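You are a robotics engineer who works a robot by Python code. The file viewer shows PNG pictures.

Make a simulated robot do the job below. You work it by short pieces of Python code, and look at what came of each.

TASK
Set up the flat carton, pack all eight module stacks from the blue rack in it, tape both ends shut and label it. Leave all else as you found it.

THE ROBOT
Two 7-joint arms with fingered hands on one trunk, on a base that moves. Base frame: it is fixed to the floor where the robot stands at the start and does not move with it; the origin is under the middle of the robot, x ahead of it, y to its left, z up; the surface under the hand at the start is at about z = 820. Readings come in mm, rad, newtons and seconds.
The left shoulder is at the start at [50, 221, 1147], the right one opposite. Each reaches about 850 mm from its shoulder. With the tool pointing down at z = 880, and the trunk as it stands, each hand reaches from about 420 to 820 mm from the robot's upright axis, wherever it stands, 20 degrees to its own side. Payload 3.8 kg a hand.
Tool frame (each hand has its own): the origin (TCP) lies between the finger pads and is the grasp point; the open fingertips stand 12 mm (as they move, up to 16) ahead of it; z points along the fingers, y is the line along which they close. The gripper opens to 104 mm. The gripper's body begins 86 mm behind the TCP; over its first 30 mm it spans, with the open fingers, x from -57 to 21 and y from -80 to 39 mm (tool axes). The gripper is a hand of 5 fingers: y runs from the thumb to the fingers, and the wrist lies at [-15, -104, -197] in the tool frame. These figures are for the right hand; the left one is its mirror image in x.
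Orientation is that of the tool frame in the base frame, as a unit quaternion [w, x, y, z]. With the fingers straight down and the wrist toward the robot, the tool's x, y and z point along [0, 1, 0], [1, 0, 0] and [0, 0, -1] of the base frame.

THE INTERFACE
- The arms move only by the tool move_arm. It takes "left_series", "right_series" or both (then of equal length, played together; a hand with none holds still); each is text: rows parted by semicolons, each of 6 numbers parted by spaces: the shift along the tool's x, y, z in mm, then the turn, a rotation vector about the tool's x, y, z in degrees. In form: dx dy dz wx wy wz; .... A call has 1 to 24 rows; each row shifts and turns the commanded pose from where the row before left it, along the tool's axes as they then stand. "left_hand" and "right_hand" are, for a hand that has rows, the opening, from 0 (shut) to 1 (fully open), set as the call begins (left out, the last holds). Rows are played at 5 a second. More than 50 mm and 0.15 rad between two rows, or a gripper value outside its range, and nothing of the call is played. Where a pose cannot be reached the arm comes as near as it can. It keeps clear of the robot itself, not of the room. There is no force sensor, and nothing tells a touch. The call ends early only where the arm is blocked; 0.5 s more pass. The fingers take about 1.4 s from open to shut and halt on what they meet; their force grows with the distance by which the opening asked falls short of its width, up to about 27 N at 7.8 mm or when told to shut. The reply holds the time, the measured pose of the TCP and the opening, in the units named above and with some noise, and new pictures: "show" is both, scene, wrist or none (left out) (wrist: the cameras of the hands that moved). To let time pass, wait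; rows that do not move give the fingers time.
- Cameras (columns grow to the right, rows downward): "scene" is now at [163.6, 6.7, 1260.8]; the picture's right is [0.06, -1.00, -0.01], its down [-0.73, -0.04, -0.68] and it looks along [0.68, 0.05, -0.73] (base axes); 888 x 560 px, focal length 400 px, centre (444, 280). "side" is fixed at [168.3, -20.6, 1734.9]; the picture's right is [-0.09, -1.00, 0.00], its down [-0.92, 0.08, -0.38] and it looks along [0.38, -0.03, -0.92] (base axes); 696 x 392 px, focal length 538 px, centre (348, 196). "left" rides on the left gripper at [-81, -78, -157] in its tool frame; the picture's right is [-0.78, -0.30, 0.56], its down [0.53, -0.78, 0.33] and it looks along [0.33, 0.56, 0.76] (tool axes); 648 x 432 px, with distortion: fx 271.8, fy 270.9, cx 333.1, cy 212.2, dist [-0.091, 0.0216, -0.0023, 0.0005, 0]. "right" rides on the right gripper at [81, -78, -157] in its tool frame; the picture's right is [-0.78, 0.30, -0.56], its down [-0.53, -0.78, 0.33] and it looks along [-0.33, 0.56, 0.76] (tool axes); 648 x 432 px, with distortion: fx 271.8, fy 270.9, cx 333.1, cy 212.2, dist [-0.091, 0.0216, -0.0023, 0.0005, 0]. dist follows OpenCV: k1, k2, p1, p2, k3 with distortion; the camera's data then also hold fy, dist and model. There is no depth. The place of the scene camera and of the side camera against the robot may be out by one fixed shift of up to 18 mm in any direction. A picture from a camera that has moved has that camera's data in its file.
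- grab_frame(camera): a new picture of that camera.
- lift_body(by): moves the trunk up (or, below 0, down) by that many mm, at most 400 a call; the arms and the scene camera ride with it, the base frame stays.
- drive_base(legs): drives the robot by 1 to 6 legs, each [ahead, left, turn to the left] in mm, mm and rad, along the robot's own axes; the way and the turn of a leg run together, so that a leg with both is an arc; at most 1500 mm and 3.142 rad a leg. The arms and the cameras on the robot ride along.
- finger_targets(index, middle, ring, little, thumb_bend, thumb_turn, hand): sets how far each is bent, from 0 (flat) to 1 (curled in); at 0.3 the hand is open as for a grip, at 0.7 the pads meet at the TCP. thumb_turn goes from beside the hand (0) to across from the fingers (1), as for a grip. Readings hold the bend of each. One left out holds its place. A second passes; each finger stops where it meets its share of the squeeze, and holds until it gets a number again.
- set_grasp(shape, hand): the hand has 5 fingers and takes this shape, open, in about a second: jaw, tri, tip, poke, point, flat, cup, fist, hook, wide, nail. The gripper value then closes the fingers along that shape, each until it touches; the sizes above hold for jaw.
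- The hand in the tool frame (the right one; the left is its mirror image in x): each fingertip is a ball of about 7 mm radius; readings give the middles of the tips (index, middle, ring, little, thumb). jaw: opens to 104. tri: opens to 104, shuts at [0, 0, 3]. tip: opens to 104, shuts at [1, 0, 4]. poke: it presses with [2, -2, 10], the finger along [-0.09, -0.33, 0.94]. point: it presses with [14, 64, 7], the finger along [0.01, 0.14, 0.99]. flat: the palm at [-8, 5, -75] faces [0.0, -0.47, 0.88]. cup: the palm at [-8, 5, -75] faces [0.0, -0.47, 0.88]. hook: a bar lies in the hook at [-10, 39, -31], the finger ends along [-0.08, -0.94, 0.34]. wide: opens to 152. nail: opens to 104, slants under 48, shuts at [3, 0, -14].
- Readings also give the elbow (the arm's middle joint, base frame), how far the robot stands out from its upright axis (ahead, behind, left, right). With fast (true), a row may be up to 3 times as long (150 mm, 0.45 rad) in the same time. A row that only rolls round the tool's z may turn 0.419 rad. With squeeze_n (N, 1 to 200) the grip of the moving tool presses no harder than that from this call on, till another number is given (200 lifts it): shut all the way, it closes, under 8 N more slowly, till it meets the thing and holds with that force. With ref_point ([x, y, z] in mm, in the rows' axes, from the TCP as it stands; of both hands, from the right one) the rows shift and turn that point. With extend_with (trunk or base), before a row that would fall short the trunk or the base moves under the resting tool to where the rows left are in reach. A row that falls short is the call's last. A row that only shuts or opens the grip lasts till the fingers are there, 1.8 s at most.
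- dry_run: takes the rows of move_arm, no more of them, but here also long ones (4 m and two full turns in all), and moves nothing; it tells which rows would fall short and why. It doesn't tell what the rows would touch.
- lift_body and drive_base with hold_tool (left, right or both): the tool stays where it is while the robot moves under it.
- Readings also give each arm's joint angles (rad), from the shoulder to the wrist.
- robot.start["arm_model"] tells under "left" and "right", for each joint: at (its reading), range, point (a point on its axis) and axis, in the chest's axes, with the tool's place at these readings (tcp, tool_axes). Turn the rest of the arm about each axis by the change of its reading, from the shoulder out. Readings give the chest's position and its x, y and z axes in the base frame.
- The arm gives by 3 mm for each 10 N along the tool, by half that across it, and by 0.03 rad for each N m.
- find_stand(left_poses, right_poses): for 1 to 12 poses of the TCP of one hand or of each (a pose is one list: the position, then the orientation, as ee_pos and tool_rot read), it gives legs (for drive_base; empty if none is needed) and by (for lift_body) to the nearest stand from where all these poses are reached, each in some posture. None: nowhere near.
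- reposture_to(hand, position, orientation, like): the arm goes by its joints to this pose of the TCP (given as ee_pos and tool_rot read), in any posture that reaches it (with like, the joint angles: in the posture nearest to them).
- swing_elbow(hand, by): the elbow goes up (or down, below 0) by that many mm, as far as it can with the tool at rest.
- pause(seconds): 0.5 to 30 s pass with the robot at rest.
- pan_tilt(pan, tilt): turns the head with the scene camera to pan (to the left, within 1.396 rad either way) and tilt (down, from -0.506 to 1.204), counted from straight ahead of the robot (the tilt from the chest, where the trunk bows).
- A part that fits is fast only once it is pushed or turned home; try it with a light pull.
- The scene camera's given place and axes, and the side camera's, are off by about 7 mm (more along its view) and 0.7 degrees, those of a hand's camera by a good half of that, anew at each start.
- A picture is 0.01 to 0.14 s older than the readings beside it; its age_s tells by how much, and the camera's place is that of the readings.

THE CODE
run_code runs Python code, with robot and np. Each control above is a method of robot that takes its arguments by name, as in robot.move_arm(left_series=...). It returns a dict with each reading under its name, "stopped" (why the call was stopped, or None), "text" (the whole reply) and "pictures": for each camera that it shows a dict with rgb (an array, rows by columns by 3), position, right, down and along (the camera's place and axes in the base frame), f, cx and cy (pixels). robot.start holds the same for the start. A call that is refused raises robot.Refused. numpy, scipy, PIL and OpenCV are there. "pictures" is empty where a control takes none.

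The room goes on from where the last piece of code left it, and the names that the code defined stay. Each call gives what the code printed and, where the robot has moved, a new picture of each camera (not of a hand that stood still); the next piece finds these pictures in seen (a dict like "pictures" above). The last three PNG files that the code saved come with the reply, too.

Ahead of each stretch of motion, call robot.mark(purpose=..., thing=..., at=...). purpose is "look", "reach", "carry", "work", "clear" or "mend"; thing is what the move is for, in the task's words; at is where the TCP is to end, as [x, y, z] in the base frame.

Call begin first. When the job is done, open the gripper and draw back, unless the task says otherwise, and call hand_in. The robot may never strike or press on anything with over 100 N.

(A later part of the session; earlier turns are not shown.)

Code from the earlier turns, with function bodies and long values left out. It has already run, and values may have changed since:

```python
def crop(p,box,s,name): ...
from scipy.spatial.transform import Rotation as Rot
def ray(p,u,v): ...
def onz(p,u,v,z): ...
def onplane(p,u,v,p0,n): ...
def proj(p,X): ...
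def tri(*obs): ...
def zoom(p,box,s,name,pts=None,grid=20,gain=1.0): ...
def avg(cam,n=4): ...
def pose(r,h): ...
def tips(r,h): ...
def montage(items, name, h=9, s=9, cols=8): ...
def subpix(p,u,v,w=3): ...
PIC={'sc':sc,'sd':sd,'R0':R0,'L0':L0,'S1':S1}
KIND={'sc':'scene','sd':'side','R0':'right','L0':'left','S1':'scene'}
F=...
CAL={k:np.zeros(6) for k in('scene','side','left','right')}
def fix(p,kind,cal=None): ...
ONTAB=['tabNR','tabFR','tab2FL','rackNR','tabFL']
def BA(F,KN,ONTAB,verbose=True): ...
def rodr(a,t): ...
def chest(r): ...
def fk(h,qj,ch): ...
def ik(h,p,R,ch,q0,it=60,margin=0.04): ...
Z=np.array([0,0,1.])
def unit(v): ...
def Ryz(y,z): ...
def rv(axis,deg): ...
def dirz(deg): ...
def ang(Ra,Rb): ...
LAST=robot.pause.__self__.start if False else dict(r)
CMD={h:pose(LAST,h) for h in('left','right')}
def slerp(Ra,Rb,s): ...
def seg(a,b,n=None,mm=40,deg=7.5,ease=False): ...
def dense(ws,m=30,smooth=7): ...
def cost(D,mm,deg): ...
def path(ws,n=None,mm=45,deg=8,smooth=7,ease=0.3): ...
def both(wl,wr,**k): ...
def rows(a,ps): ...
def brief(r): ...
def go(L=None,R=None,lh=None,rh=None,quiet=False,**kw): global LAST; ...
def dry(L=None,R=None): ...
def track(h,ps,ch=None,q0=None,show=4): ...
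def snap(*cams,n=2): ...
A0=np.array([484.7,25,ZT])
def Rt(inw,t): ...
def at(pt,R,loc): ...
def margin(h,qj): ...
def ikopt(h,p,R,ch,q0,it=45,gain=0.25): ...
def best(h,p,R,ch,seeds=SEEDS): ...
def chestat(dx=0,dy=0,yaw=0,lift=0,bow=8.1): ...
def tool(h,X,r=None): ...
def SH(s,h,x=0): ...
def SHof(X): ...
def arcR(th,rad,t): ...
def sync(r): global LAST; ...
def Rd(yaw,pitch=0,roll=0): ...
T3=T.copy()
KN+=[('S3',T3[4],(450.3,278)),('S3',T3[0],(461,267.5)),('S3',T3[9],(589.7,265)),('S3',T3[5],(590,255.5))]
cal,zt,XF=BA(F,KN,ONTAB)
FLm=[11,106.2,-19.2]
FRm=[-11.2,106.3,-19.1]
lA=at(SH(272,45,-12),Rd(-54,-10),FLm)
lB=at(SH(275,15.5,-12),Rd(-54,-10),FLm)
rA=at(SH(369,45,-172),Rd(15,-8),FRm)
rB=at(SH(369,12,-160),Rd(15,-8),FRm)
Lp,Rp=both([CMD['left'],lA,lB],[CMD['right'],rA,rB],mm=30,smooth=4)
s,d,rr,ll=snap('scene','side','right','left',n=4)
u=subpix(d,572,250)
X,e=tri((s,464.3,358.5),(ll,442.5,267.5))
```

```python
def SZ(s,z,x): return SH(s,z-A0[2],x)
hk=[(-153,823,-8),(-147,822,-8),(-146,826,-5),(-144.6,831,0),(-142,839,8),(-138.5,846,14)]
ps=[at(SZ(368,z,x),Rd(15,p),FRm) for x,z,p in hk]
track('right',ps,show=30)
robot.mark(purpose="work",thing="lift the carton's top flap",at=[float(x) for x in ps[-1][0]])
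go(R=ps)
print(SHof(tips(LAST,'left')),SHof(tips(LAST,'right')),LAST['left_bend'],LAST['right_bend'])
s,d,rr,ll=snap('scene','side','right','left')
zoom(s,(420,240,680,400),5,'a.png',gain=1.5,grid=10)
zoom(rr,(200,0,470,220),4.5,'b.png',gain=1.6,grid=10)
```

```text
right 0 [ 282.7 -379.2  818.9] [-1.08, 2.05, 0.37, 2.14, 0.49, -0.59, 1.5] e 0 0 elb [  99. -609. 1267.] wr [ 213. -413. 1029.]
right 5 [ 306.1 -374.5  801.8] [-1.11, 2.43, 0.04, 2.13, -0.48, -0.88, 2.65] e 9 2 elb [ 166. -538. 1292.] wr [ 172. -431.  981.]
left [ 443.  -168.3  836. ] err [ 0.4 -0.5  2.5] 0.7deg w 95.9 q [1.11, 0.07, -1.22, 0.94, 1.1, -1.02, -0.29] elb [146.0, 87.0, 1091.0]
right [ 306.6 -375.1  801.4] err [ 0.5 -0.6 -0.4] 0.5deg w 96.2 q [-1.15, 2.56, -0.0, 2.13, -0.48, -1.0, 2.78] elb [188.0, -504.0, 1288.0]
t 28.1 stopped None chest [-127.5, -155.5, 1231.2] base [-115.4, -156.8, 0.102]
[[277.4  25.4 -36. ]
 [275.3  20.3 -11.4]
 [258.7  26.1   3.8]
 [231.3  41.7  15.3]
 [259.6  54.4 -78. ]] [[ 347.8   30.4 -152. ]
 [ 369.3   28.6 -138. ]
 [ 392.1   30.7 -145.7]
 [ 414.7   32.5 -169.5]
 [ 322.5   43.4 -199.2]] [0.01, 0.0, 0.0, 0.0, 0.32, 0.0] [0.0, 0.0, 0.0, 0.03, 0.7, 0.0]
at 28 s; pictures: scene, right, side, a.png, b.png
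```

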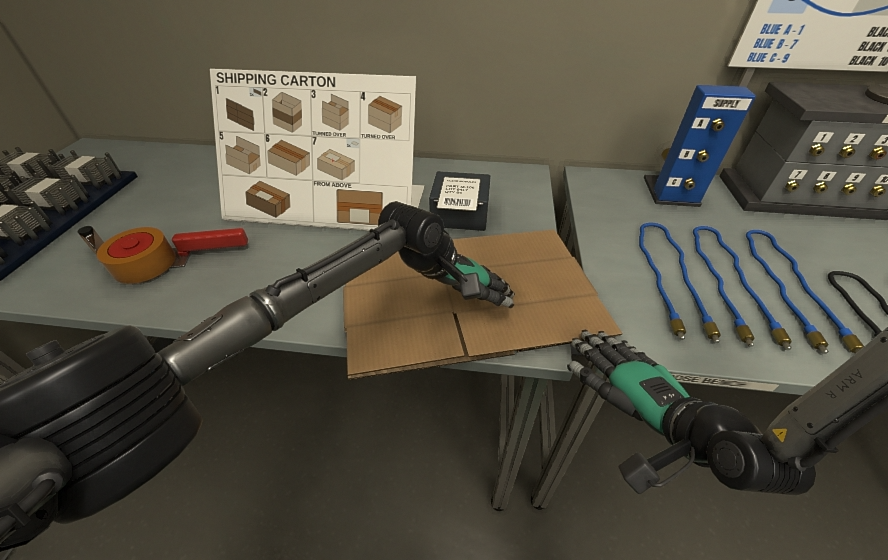

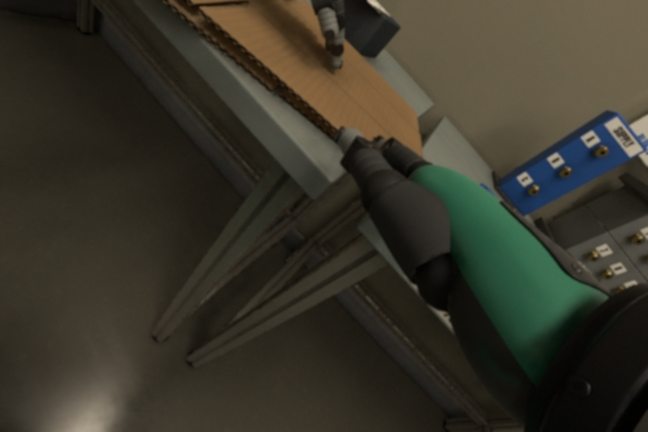

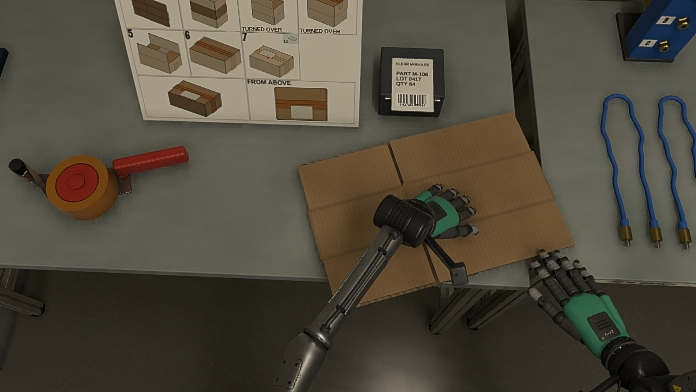

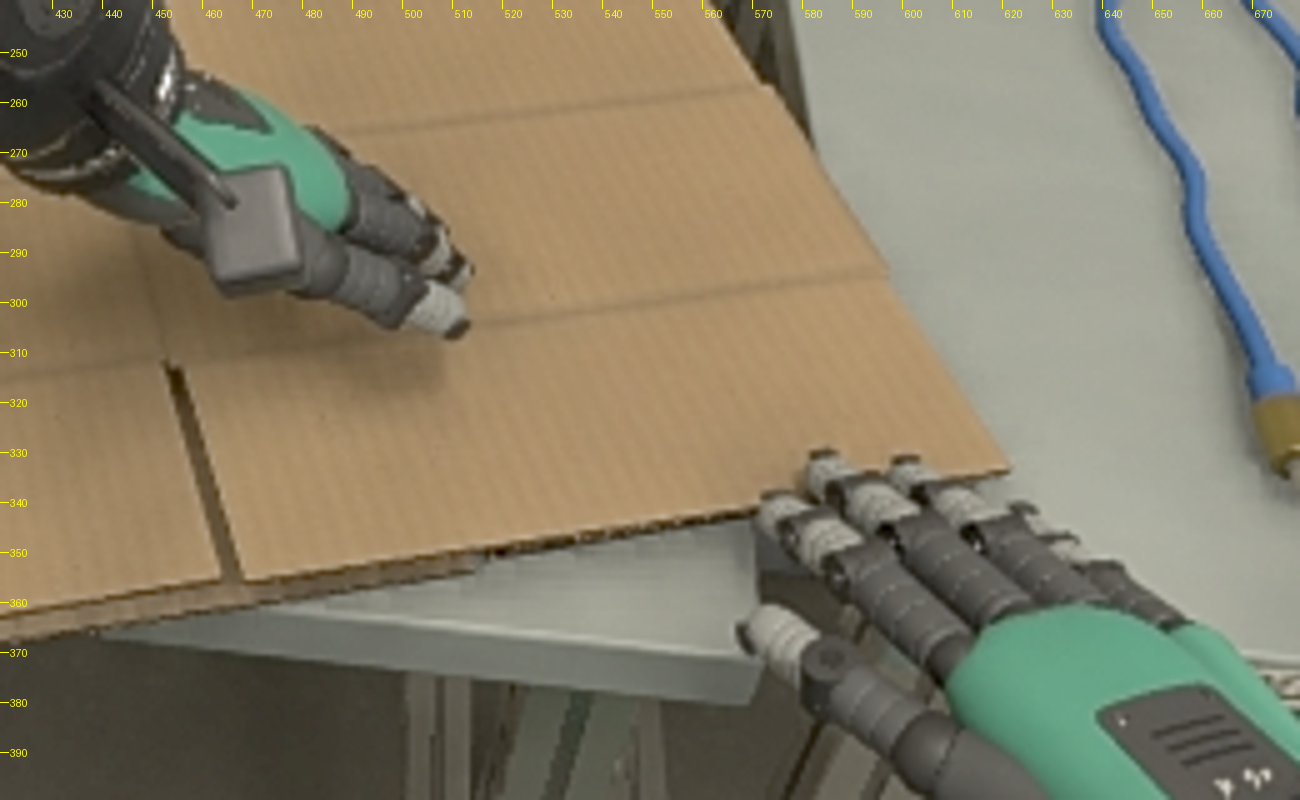

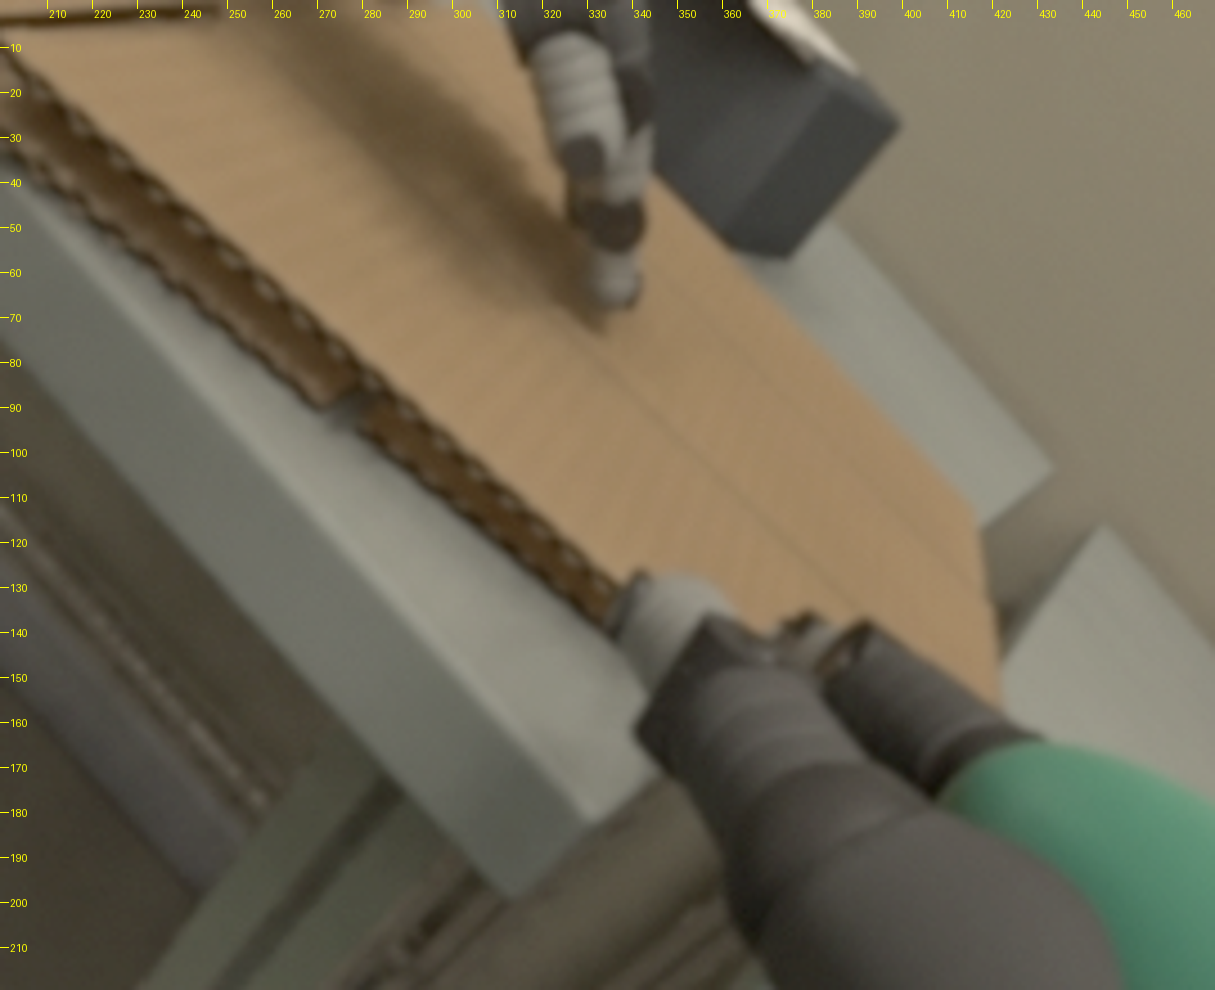

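```python
robot.mark(purpose="mend",thing="lip of the carton's top flap",at=[float(x) for x in rB[0]])
r=robot.swing_elbow(hand='right',by=-280); LAST=r; brief(r)
lA=at(SZ(300,856,-14),Rd(-58,-8),FLm); lA2=at(SZ(355,850,-16),Rd(-64,-6),FLm); lB=at(SZ(360,831,-16),Rd(-64,-6),FLm)
Lw=[CMD['left'],at(SZ(277,850,-12),Rd(-54,-10),FLm),lA,lA2,lB]
rA=at(SZ(369,846,-160),Rd(15,2),FRm); rB=at(SZ(369,826,-160),Rd(15,-10),FRm)
Lp,Rp=both(Lw,[CMD['right'],rA,rB],mm=30,smooth=3); track('left',Lp,show=30); track('right',Rp,show=30); dry(Lp,Rp)
```

```text
left [ 443.3 -168.4  836.2] err [ 0.7 -0.6  2.7] 0.7deg w 95.9 q [1.11, 0.07, -1.22, 0.93, 1.1, -1.02, -0.29] elb [150.0, 85.0, 1091.0]
right [ 306.7 -375.7  800.8] err [ 0.6 -1.2 -1. ] 0.3deg w 96.2 q [-1.16, 2.56, -0.0, 2.12, -0.47, -1.0, 2.78] elb [188.0, -504.0, 1288.0]
t 28.9 stopped None chest [-127.3, -155.2, 1231.4] base [-115.4, -156.8, 0.102]
left 0 [ 446.3 -178.2  850.6] [1.13, 0.04, -1.21, 0.92, 1.13, -1.04, -0.32] e 0 0 elb [ 152.   80. 1098.] wr [ 418. -110. 1062.]
left 3 [ 466.9 -241.3  823. ] [1.19, -0.31, -1.19, 0.32, 1.32, -0.9, -0.76] e 11 0 elb [ 149.  -21. 1124.] wr [ 432. -159. 1029.]
right 0 [ 293.7 -377.2  811.3] [-1.05, 2.47, 0.0, 2.19, -0.4, -0.85, 2.63] e 0 0 elb [ 169. -531. 1303.] wr [ 169. -426.  991.]
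right 3 [ 275.8 -381.3  825.6] [-0.88, 2.52, 0.02, 2.18, 0.13, -0.43, 2.27] e 0 0 elb [ 160. -519. 1345.] wr [ 213. -414. 1038.]
left hand would fall short: row 4 (row 4: the arm is stretched; short by 16.0 mm and 0.017 rad; the last pose is in reach with the trunk moved by -150.0 mm; with extend_with the robot looks for a place from which the rows are in reach)
left fingertips at the last pose, as now bent (base frame): [[500.0, -334.0, 837.0], [524.0, -333.0, 832.0], [540.0, -316.0, 837.0], [552.0, -288.0, 852.0], [457.0, -315.0, 864.0]]
right fingertips at the last pose, as now bent (base frame): [[368.0, -346.0, 832.0], [384.0, -365.0, 827.0], [382.0, -388.0, 832.0], [365.0, -414.0, 845.0], [326.0, -326.0, 862.0]]
at 29 s; pictures: scene, side
```

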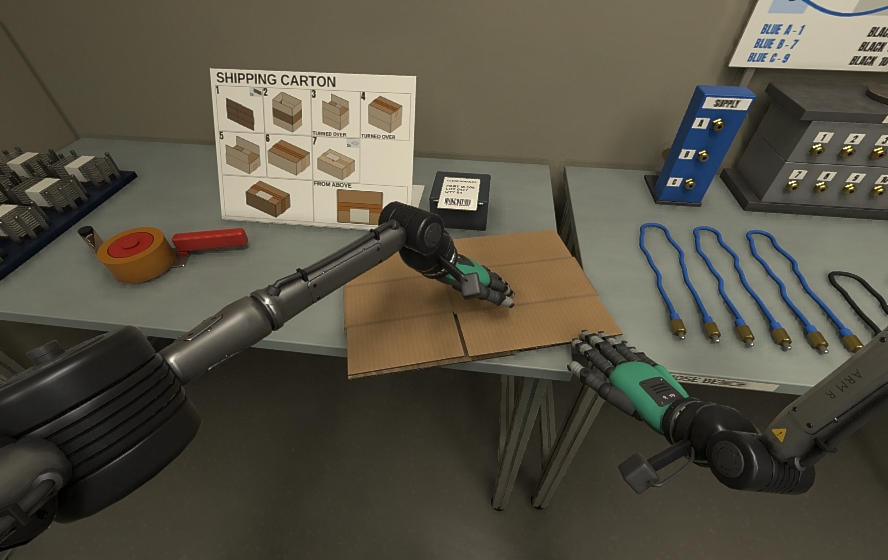

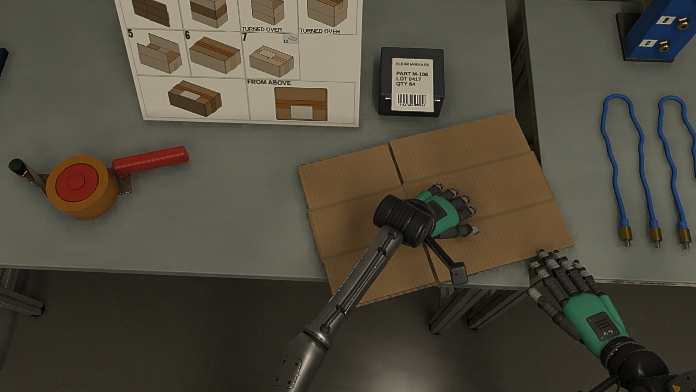

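```python
def chestfor(bx,by,yaw,z):
    # chest pose for a base pose and chest height (from readings)
    bow=np.interp(z,[1152,1235,1320,1385],[8.1,3.55,0,0]); off=np.interp(z,[1152,1235,1320,1385],[13.5,-13,-33,-33])
    Rz=rv(Z,yaw); return (np.array([bx,by,0])+Rz@np.array([off,1,z]),Rz@rv([0,1,0],bow))
tests=[('left',lB),('left',at(SZ(215,830,-105),Rd(-35,3),FLm)),('right',rB),('right',at(SZ(369,846,-138),Rd(15,12),FRm)),('right',at(SZ(280,970,-85),Rd(30,18),FRm))]
for cfg in[(-115,-157,5.8,1231),(-115,-157,-8,1231),(-115,-157,-8,1190),(-130,-240,5.8,1231),(-140,-230,-3,1200)]:
    ch=chestfor(*cfg); print(cfg)
    for h,(p,R) in tests:
        qj,m,pts=best(h,p,R,ch,[[.2,.7,-.4,2,.2,-.6,.5],[.8,.3,-1,1.2,1,-1,0]]); print('  ',h,np.round(qj,2).tolist(),'m %.2f'%m,pts[3].round())
```

```text
(-115, -157, 5.8, 1231)
   left [1.26, -0.39, -1.2, 0.04, 1.47, -0.88, -0.95] m -0.22 [ 148.  -45. 1143.]
   left [0.65, 0.47, -1.14, 1.77, 0.42, -0.96, 0.46] m 0.74 [  39.  189. 1007.]
   right [0.37, 1.34, -0.87, 2.18, 0.69, -0.92, 0.84] m 0.33 [   8. -646. 1149.]
   right [0.0, 1.3, -0.7, 2.15, -0.06, -0.62, 1.31] m 0.37 [ -21. -646. 1131.]
   right [0.32, 1.27, -0.69, 2.23, 0.47, -0.61, 0.76] m 0.29 [  11. -640. 1132.]
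(-115, -157, -8, 1231)
   left [1.14, 0.22, -1.3, 0.93, 1.29, -0.89, -0.38] m 0.62 [ 206.   58. 1098.]
   left [0.59, 0.75, -1.11, 1.96, 0.35, -0.95, 0.73] m 0.56 [  94.  220. 1035.]
   right [0.51, 0.93, -0.87, 2.01, 0.7, -1.13, 0.51] m 0.50 [ -49. -611. 1063.]
   right [0.32, 0.98, -0.87, 2.0, 0.26, -0.65, 0.75] m 0.52 [ -87. -616. 1058.]
   right [0.62, 0.9, -0.9, 2.04, 0.66, -0.72, 0.38] m 0.47 [ -28. -608. 1068.]
(-115, -157, -8, 1190)
   left [1.22, 0.31, -1.29, 1.13, 1.25, -0.97, -0.25] m 0.71 [ 223.   82. 1067.]
   left [0.45, 0.7, -0.87, 2.09, 0.36, -1.12, 0.58] m 0.42 [ 79. 214. 970.]
   right [0.56, 0.98, -0.81, 2.13, 0.75, -1.22, 0.54] m 0.38 [ -41. -623. 1034.]
   right [0.36, 1.07, -0.83, 2.15, 0.31, -0.73, 0.78] m 0.37 [ -80. -632. 1037.]
   right [0.69, 0.94, -0.84, 2.15, 0.71, -0.82, 0.41] m 0.36 [ -16. -618. 1038.]
(-130, -240, 5.8, 1231)
   left [1.22, -0.12, -1.27, 0.41, 1.51, -0.94, -0.87] m 0.28 [ 146.  -53. 1122.]
   left [0.69, 0.68, -1.14, 1.8, 0.62, -0.83, 0.36] m 0.71 [  11.  162. 1039.]
   right [0.28, 0.92, -0.69, 2.13, 0.51, -1.25, 0.73] m 0.38 [   5. -669. 1045.]
   right [0.2, 1.02, -0.84, 2.12, -0.03, -0.84, 1.12] m 0.40 [ -14. -687. 1060.]
   right [0.52, 0.95, -0.85, 2.16, 0.36, -0.84, 0.75] m 0.36 [  42. -670. 1069.]
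(-140, -230, -3, 1200)
   left [1.23, 0.27, -1.29, 0.94, 1.4, -0.96, -0.52] m 0.67 [ 177.   26. 1082.]
   left [0.65, 0.87, -1.03, 1.99, 0.58, -0.9, 0.52] m 0.52 [  42.  190. 1028.]
   right [0.64, 0.86, -0.93, 2.08, 0.63, -1.29, 0.7] m 0.43 [  -1. -663. 1026.]
   right [0.42, 0.91, -0.92, 2.1, 0.16, -0.88, 0.9] m 0.41 [ -46. -672. 1015.]
   right [0.74, 0.8, -0.94, 2.09, 0.52, -0.9, 0.59] m 0.42 [  23. -653. 1031.]
at 29 s; pictures: none, as the robot has not moved
```

```python
def quat(R): q=Rot.from_matrix(R).as_quat(); return [float(q[3]),float(q[0]),float(q[1]),float(q[2])]
def repost(h,P,like):
    r=robot.reposture_to(hand=h,position=[float(x) for x in P[0]],orientation=quat(P[1]),like=[float(x) for x in like])
    global LAST; LAST=r; CMD[h]=P; brief(r); return r
robot.mark(purpose="mend",thing="lip of the carton's top flap",at=[float(x) for x in rB[0]])
go(seg(CMD['left'],(CMD['left'][0]+Z*35,CMD['left'][1]),3),seg(CMD['right'],at(SZ(369,905,-165),Rd(15,2),FRm),3),quiet=True)
r=robot.drive_base(legs=[[0,0,-0.235]]); sync(r); brief(r)
rA=at(SZ(369,895,-175),Rd(15,-6),FRm)
qj,m,pts=best('right',*rA,chest(LAST),[[.5,.9,-.87,2,.7,-1.1,.5]]); print(qj,m)
repost('right',rA,qj)
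```

```text
left [ 422.9 -298.2  868.8] err [0. 0. 0.] 0.0deg w 95.9 q [1.15, 0.09, -1.21, 1.0, 1.11, -1.1, -0.24] elb [202.0, 23.0, 1100.0]
right [ 209.7 -466.1  880.7] err [0. 0. 0.] 0.0deg w 96.2 q [-0.65, 2.45, -0.14, 2.38, -0.16, -0.62, 2.44] elb [23.0, -588.0, 1377.0]
t 31.5 stopped None chest [-128.5, -152.0, 1233.2] base [-118.3, -151.8, -0.133]
[ 0.6  1.1 -0.9  2.2  0.8 -1.1  0.6] 0.3133766086180376
left [ 422.8 -297.9  868.6] err [-0.1  0.3 -0.2] 0.0deg w 95.9 q [1.15, 0.09, -1.22, 1.0, 1.12, -1.09, -0.24] elb [203.0, 27.0, 1103.0]
right [ 261.2 -383.4  887.5] err [-0.1  0.1  0.4] 0.3deg w 96.2 q [0.54, 1.09, -0.84, 2.2, 0.75, -1.13, 0.6] elb [-61.0, -636.0, 1106.0]
t 34.5 stopped None chest [-127.9, -152.6, 1233.9] base [-118.3, -151.8, -0.131]
at 34 s; pictures: scene, right, left, side
```

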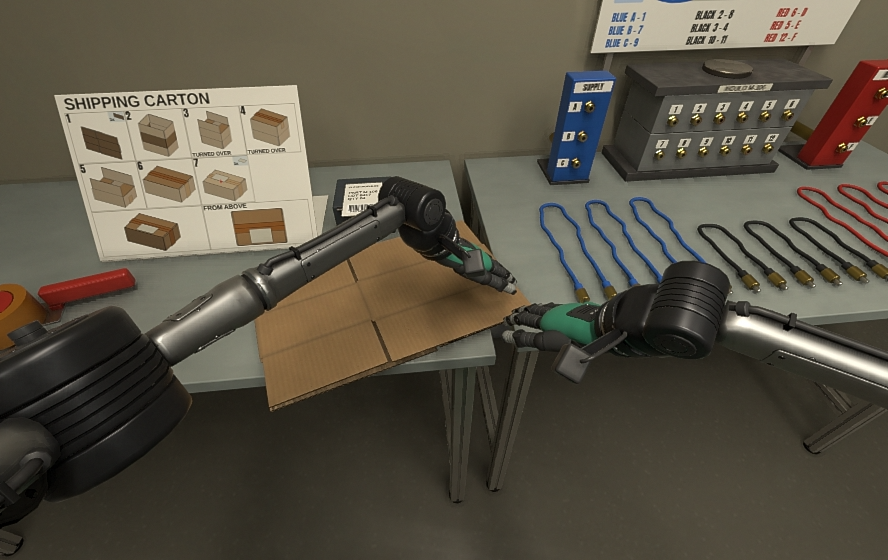

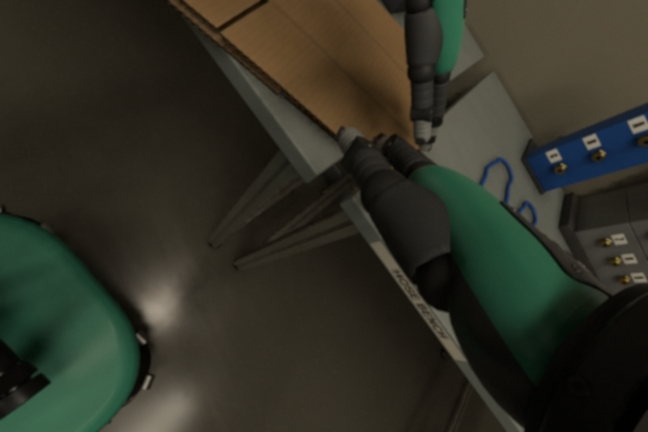

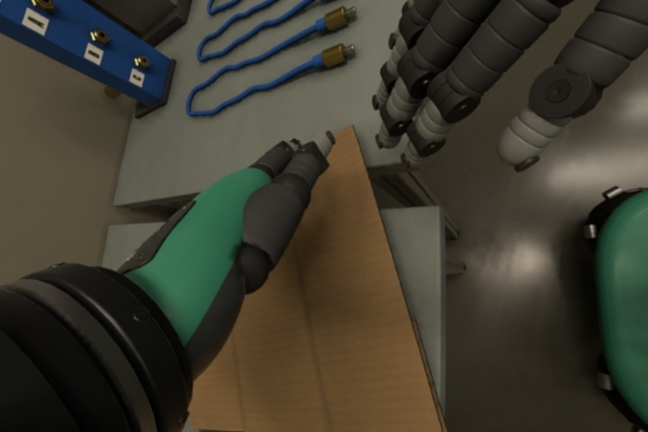

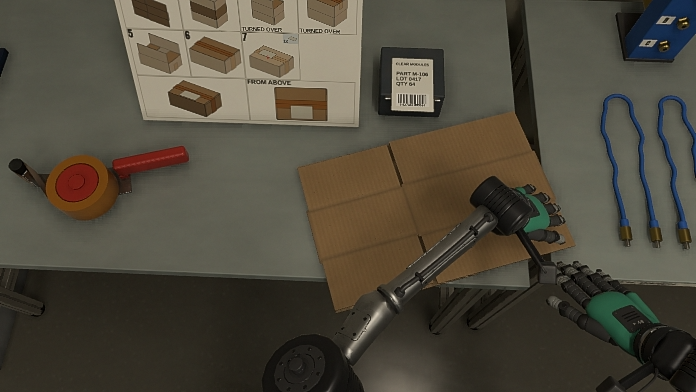

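```python
lA=at(SZ(364,858,-10),Rd(-64,-8),FLm); lB=at(SZ(362,831,-10),Rd(-64,-8),FLm)
rB=at(SZ(369,827,-158),Rd(15,-11),FRm)
Lp,Rp=both([CMD['left'],lA,lB],[CMD['right'],rB],mm=25,smooth=3)
robot.mark(purpose="reach",thing="lip of the carton's top flap",at=[float(x) for x in rB[0]])
go(Lp,Rp)
print(SHof(tips(LAST,'left')),SHof(tips(LAST,'right')))
s,d,rr,ll=snap('scene','side','right','left',n=4)
zoom(s,(360,280,560,400),6.5,'a.png',gain=1.5,grid=10,pts=proj(s,tips(LAST,'right')))
zoom(ll,(360,0,520,220),5.5,'b.png',gain=1.6,grid=10,pts=proj(ll,tips(LAST,'right')))
zoom(d,(500,200,620,310),9,'c.png',gain=1.6,grid=10,pts=proj(d,tips(LAST,'right')))
```

```text
left [ 472.8 -240.2  827.9] err [-0.2  2.   1.1] 0.6deg w 95.9 q [1.1, 0.13, -1.14, 0.82, 1.18, -0.97, -0.45] elb [201.0, 40.0, 1094.0]
right [ 278.6 -378.9  829.6] err [0.8 2.1 1.1] 0.2deg w 96.2 q [0.56, 0.93, -0.92, 1.99, 0.73, -1.14, 0.52] elb [-40.0, -610.0, 1072.0]
t 36.0 stopped None chest [-128.2, -152.3, 1233.9] base [-118.3, -151.8, -0.131]
[[357.3  20.6 -34.3]
 [363.2  17.9  -8.9]
 [345.8  21.    8.2]
 [320.3  35.8  24.2]
 [331.6  48.7 -72.6]] [[ 345.7   16.2 -167.7]
 [ 366.5   10.  -156.3]
 [ 389.8   16.3 -162. ]
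 [ 412.1   29.2 -182.4]
 [ 319.2   47.1 -205.9]]
at 36 s; pictures: scene, right, left, side, a.png, b.png, c.png
```

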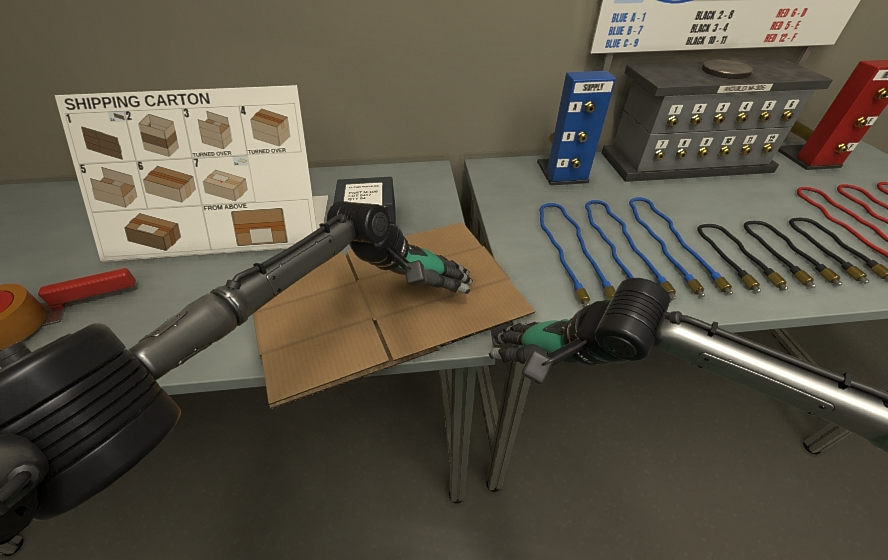

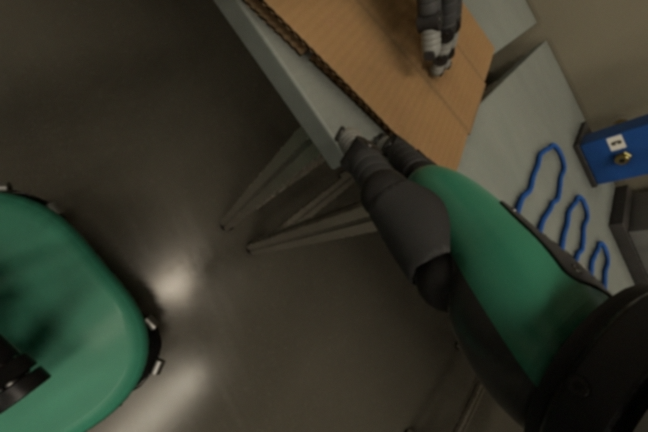

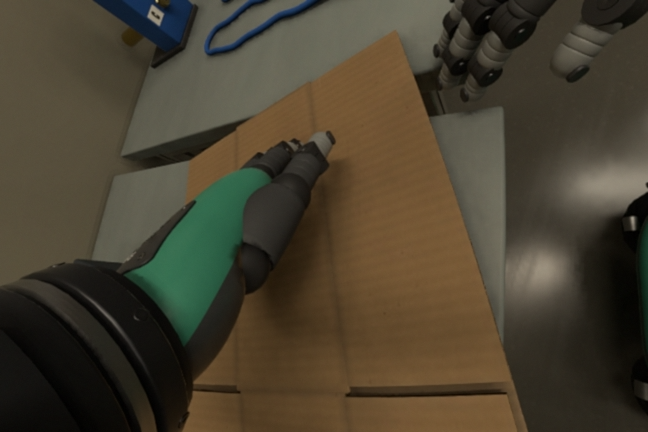

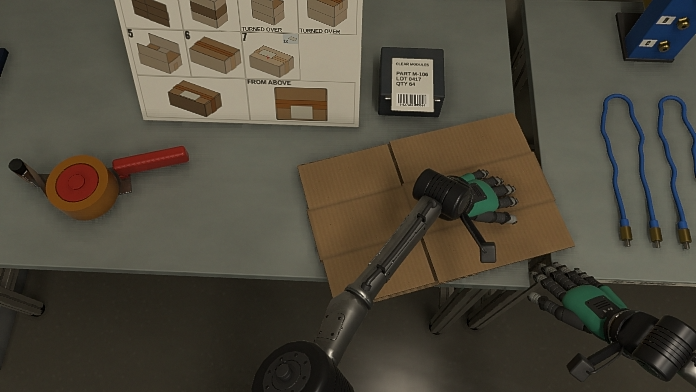

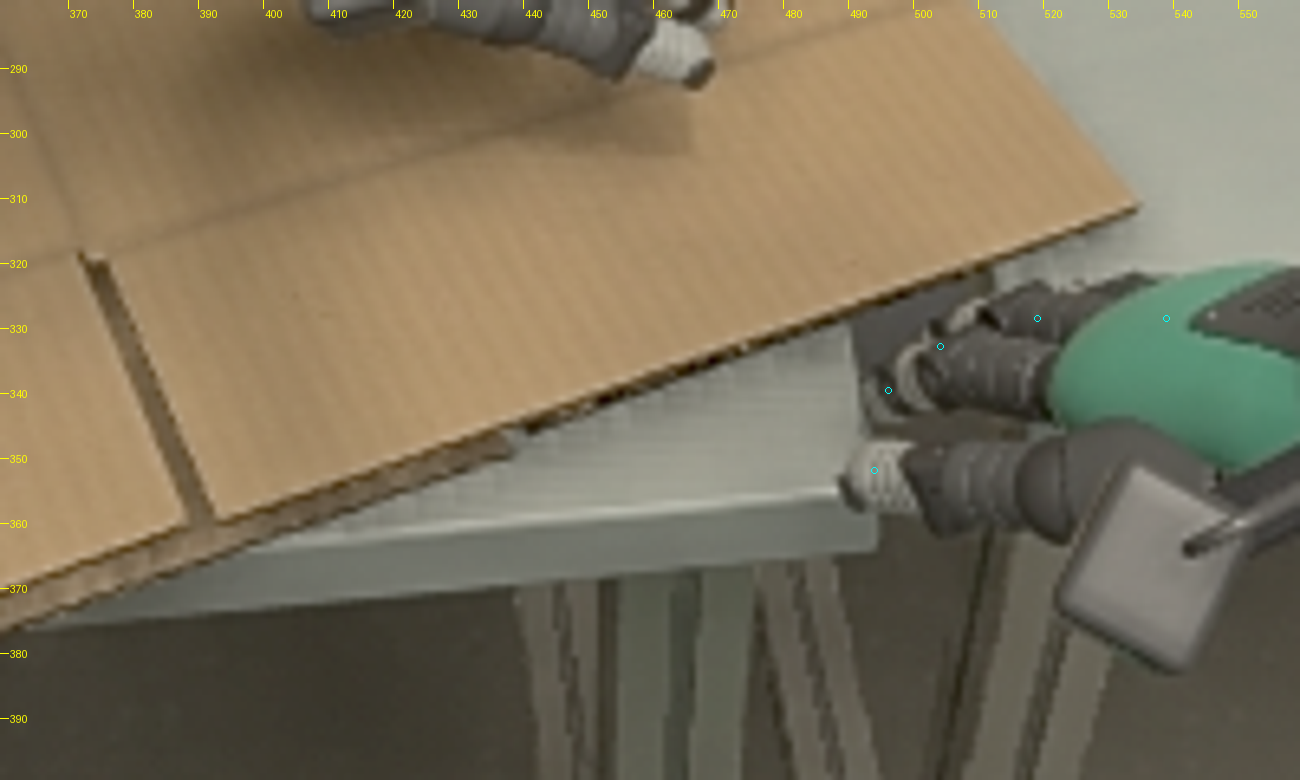

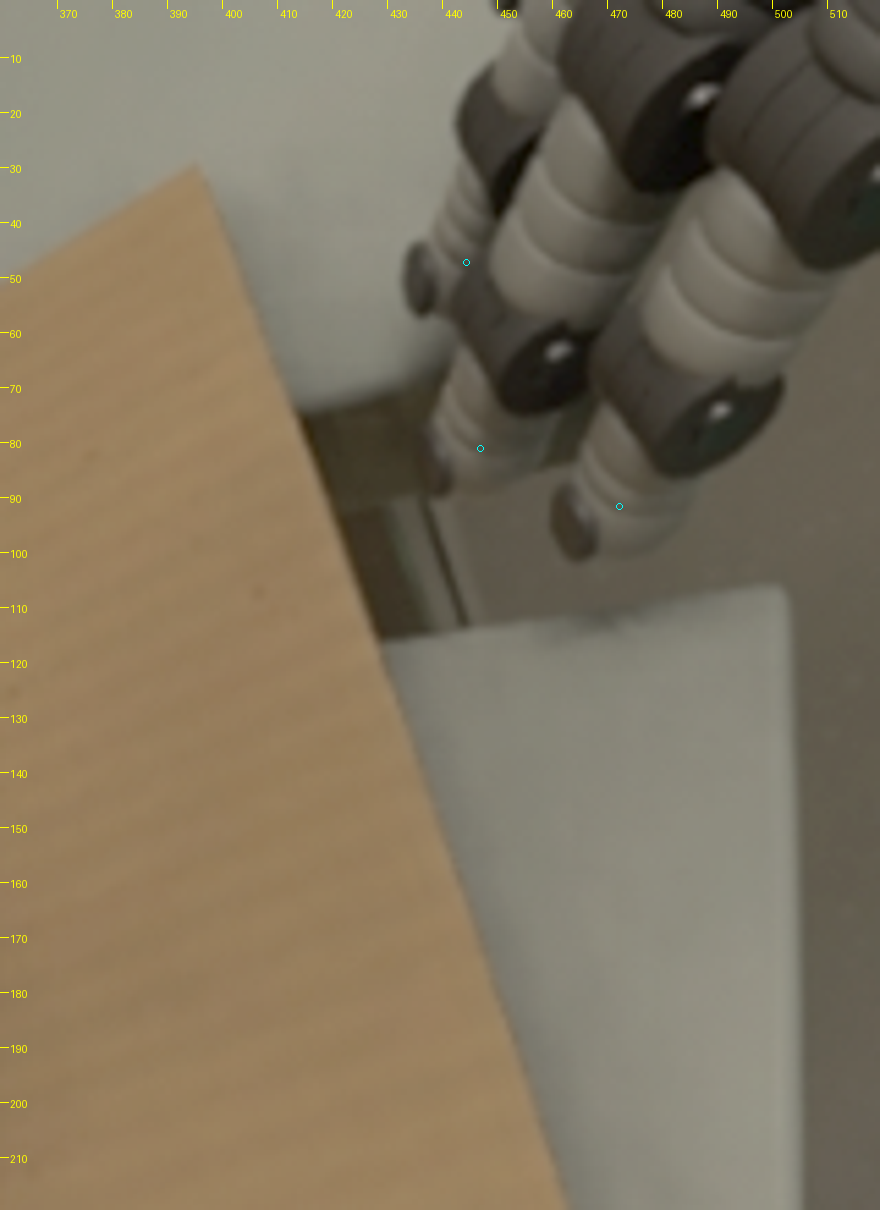

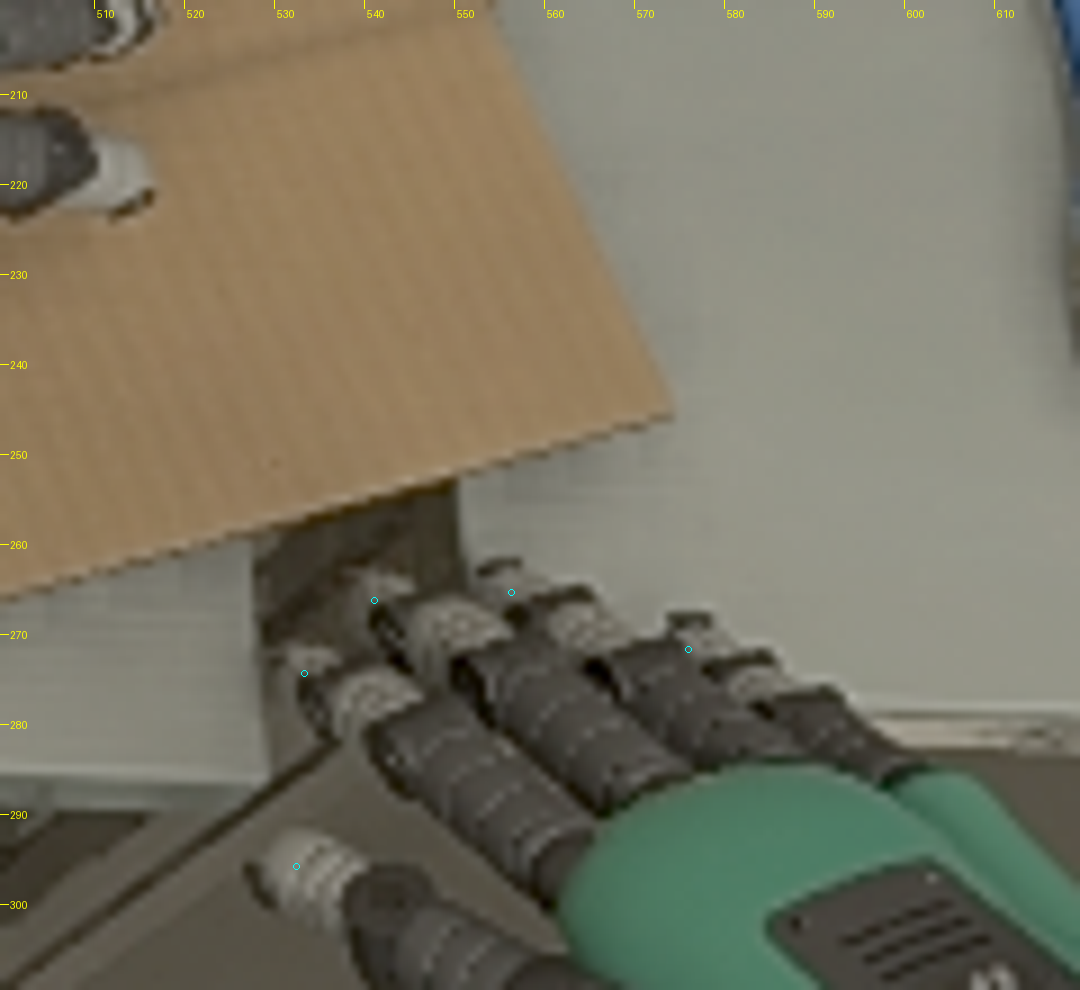

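```python
X1,e=tri((s,534.3,310.8),(ll,395.5,29.3),(d,574.3,245.3)); print(X1,e,SHof(X1))
u=subpix(ll,507,382); X2,e=tri((s,392.7,359.2),(ll,)+u); print(u,X2,e,SHof(X2))
print('lip by left cam',[SHof(onz(ll,u,v,z)) for u,v,z in[(416,81,829.5),(428.3,116.5,830.3)]])
print('ball',tri((ll,447.5,80.5),(d,541.3,265.8),(s,504,332.7)),tips(LAST,'right')[1])
r=robot.dry_run(right_series='0 0 0 0 0 0'); print(r['text']); print(CMD['right'][0]+CMD['right'][1]@np.array(FRm))
```

```text
[ 418.6 -426.5  829.8] [0.6, 0.7, 0.3] [[ 436.1   11.3 -134.4]]
(507.0, 382.0) [ 372.7 -178.   835.9] [0.4, 0.4] [[ 183.5   17.4 -141.8]]
lip by left cam [array([[ 377.4,   11. , -136.9]]), array([[ 343.7,   11.8, -137.8]])]
ball (array([ 386.2, -360.9,  829.2]), [0.4, 0.7, 0.3]) [ 386.3 -361.1  828.5]
every row is in reach
right fingertips at the last pose, as now bent (base frame): [[371.0, -345.0, 835.0], [385.0, -364.0, 828.0], [384.0, -387.0, 833.0], [367.0, -413.0, 847.0], [329.0, -325.0, 864.0]]
[ 385.  -363.8  827. ]
at 36 s; pictures: scene, side
```

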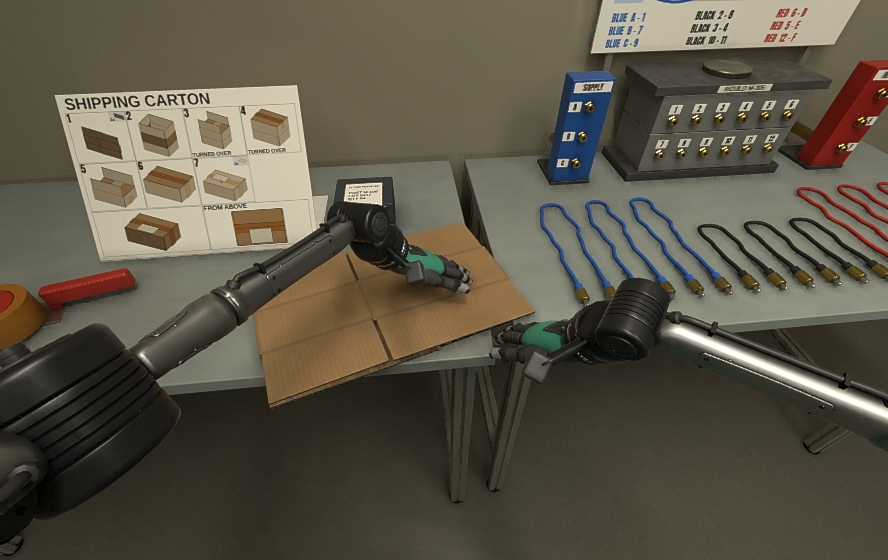

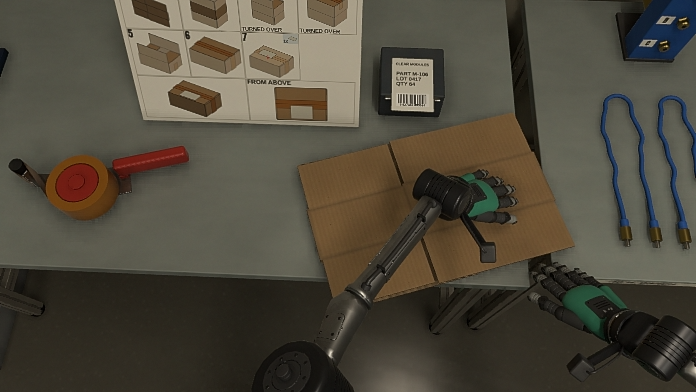

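```python
ps=[at(SZ(369,821.5,-152),Rd(15,-11),FRm),at(SZ(369,820,-145),Rd(15,-11),FRm),at(SZ(369,820,-142),Rd(15,-11),FRm)]
go(R=ps)
print(SHof(tips(LAST,'right')))
ll=snap('left',n=3)
zoom(ll,(380,20,500,150),8,'b.png',gain=1.8,grid=10,pts=proj(ll,tips(LAST,'right')))
```

```text
left [ 472.6 -242.1  828.3] err [-0.4  0.1  1.5] 0.7deg w 95.9 q [1.1, 0.13, -1.14, 0.82, 1.18, -0.97, -0.45] elb [201.0, 40.0, 1094.0]
right [ 294.2 -378.8  822.6] err [ 0.6 -0.3  1.1] 0.2deg w 96.2 q [0.59, 0.88, -0.92, 1.92, 0.73, -1.14, 0.48] elb [-28.0, -603.0, 1063.0]
t 37.1 stopped None chest [-128.2, -152.7, 1233.9] base [-118.3, -151.8, -0.131]
[[ 348.     9.2 -152.2]
 [ 368.8    3.  -140.9]
 [ 392.3    8.8 -146.8]
 [ 414.4   22.2 -166.9]
 [ 321.5   40.1 -190.5]]
at 37 s; pictures: scene, right, side, b.png
```

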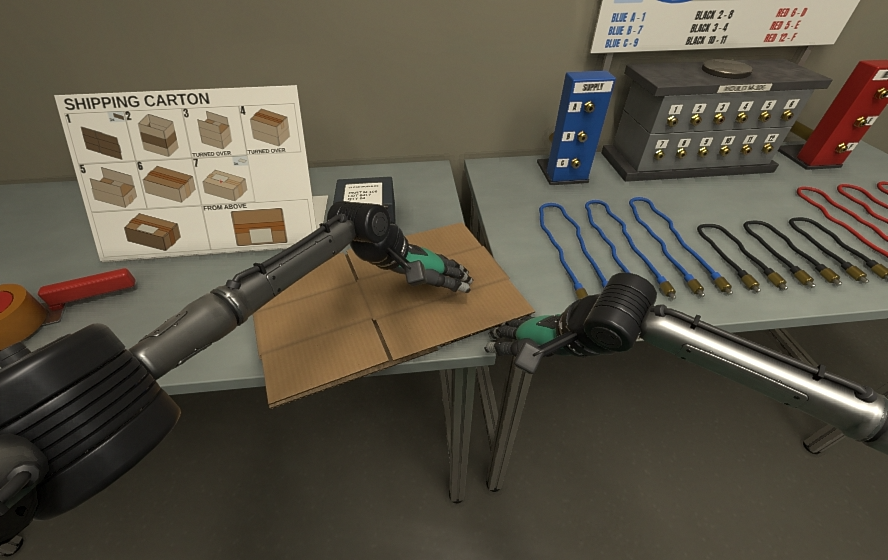

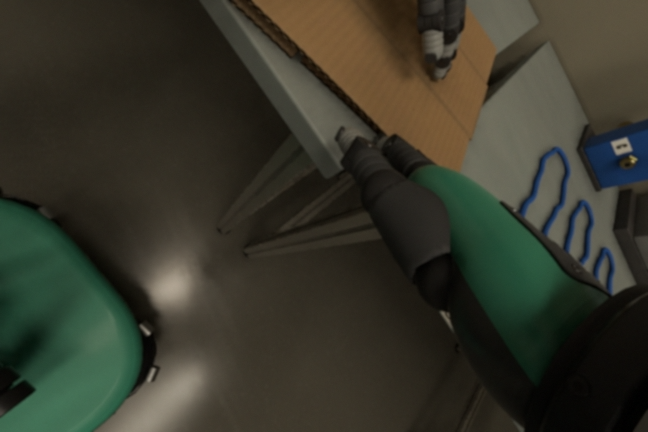

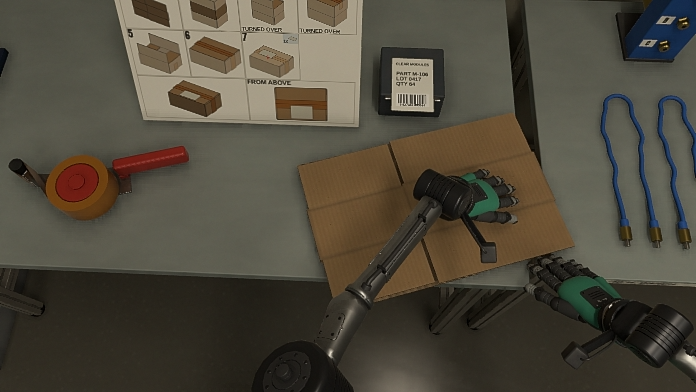

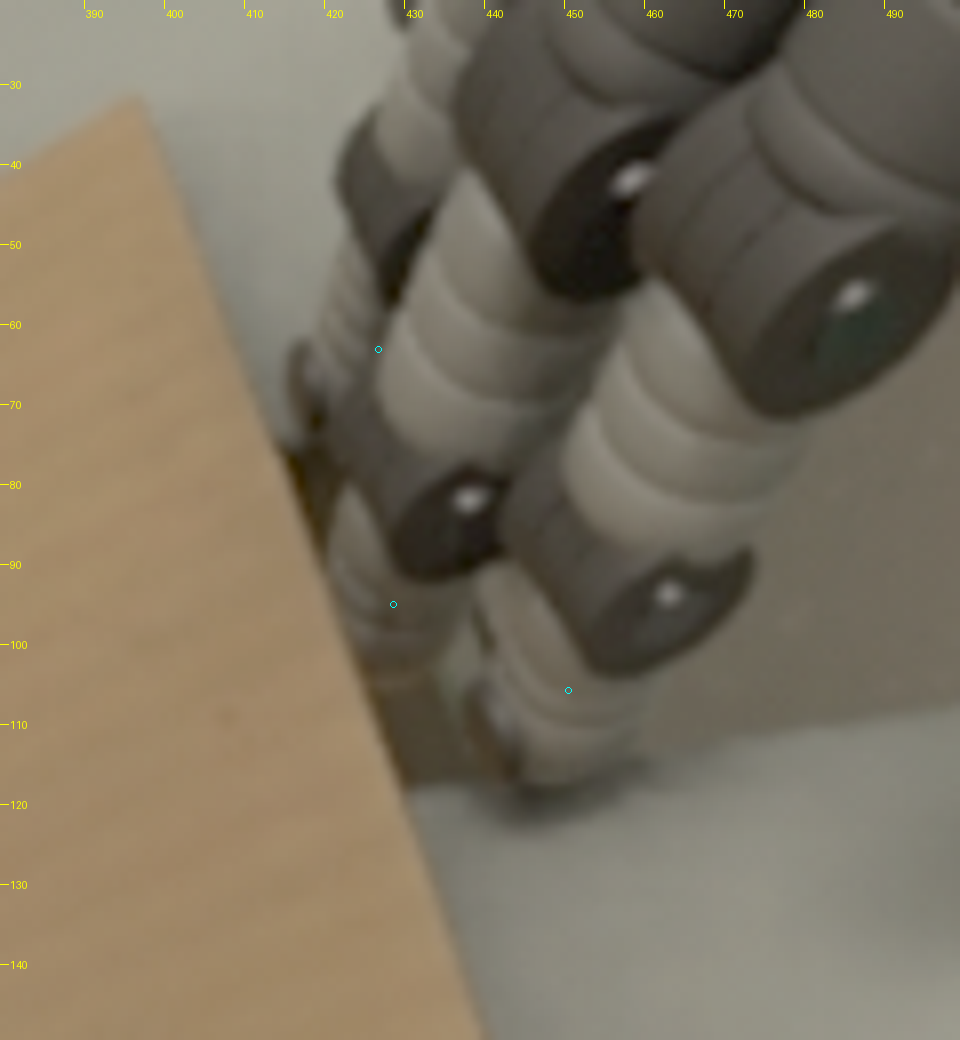

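```python
hk=[(-141.7,824,-9),(-141,829,-5),(-139.3,834,1),(-136,839,7),(-129,842,11)]
ps=[at(SZ(369,z,x),Rd(15,p),FRm) for x,z,p in hk]
robot.mark(purpose="work",thing="lift the carton's top flap",at=[float(x) for x in ps[-1][0]])
go(R=ps)
print(SHof(tips(LAST,'left')),SHof(tips(LAST,'right')))
s,rr,ll=snap('scene','right','left')
zoom(rr,(200,0,470,220),4.5,'a.png',gain=1.6,grid=10)
zoom(ll,(360,0,520,160),6,'b.png',gain=1.8,grid=10,pts=proj(ll,tips(LAST,'right')))
```

```text
left [ 476.3 -241.5  828. ] err [3.3 0.7 1.2] 1.2deg w 95.9 q [1.1, 0.13, -1.14, 0.82, 1.17, -0.96, -0.44] elb [200.0, 40.0, 1096.0]
right [ 314.8 -375.7  802.3] err [ 1.3 -1.1 -0.7] 0.4deg w 96.2 q [0.33, 0.95, -0.85, 1.95, 0.32, -0.67, 0.68] elb [-79.0, -607.0, 1055.0]
t 38.6 stopped None chest [-128.2, -152.6, 1233.9] base [-118.3, -151.8, -0.131]
[[358.9  21.5 -30.1]
 [360.4  15.8  -1.3]
 [346.9  22.   12.3]
 [321.2  36.7  28. ]
 [333.3  49.2 -68.8]] [[ 349.1   25.5 -141.3]
 [ 370.6   15.1 -132.1]
 [ 392.5   25.6 -134.6]
 [ 415.8   29.6 -158.4]
 [ 323.5   41.2 -187.6]]
at 39 s; pictures: scene, right, side, a.png, b.png
```

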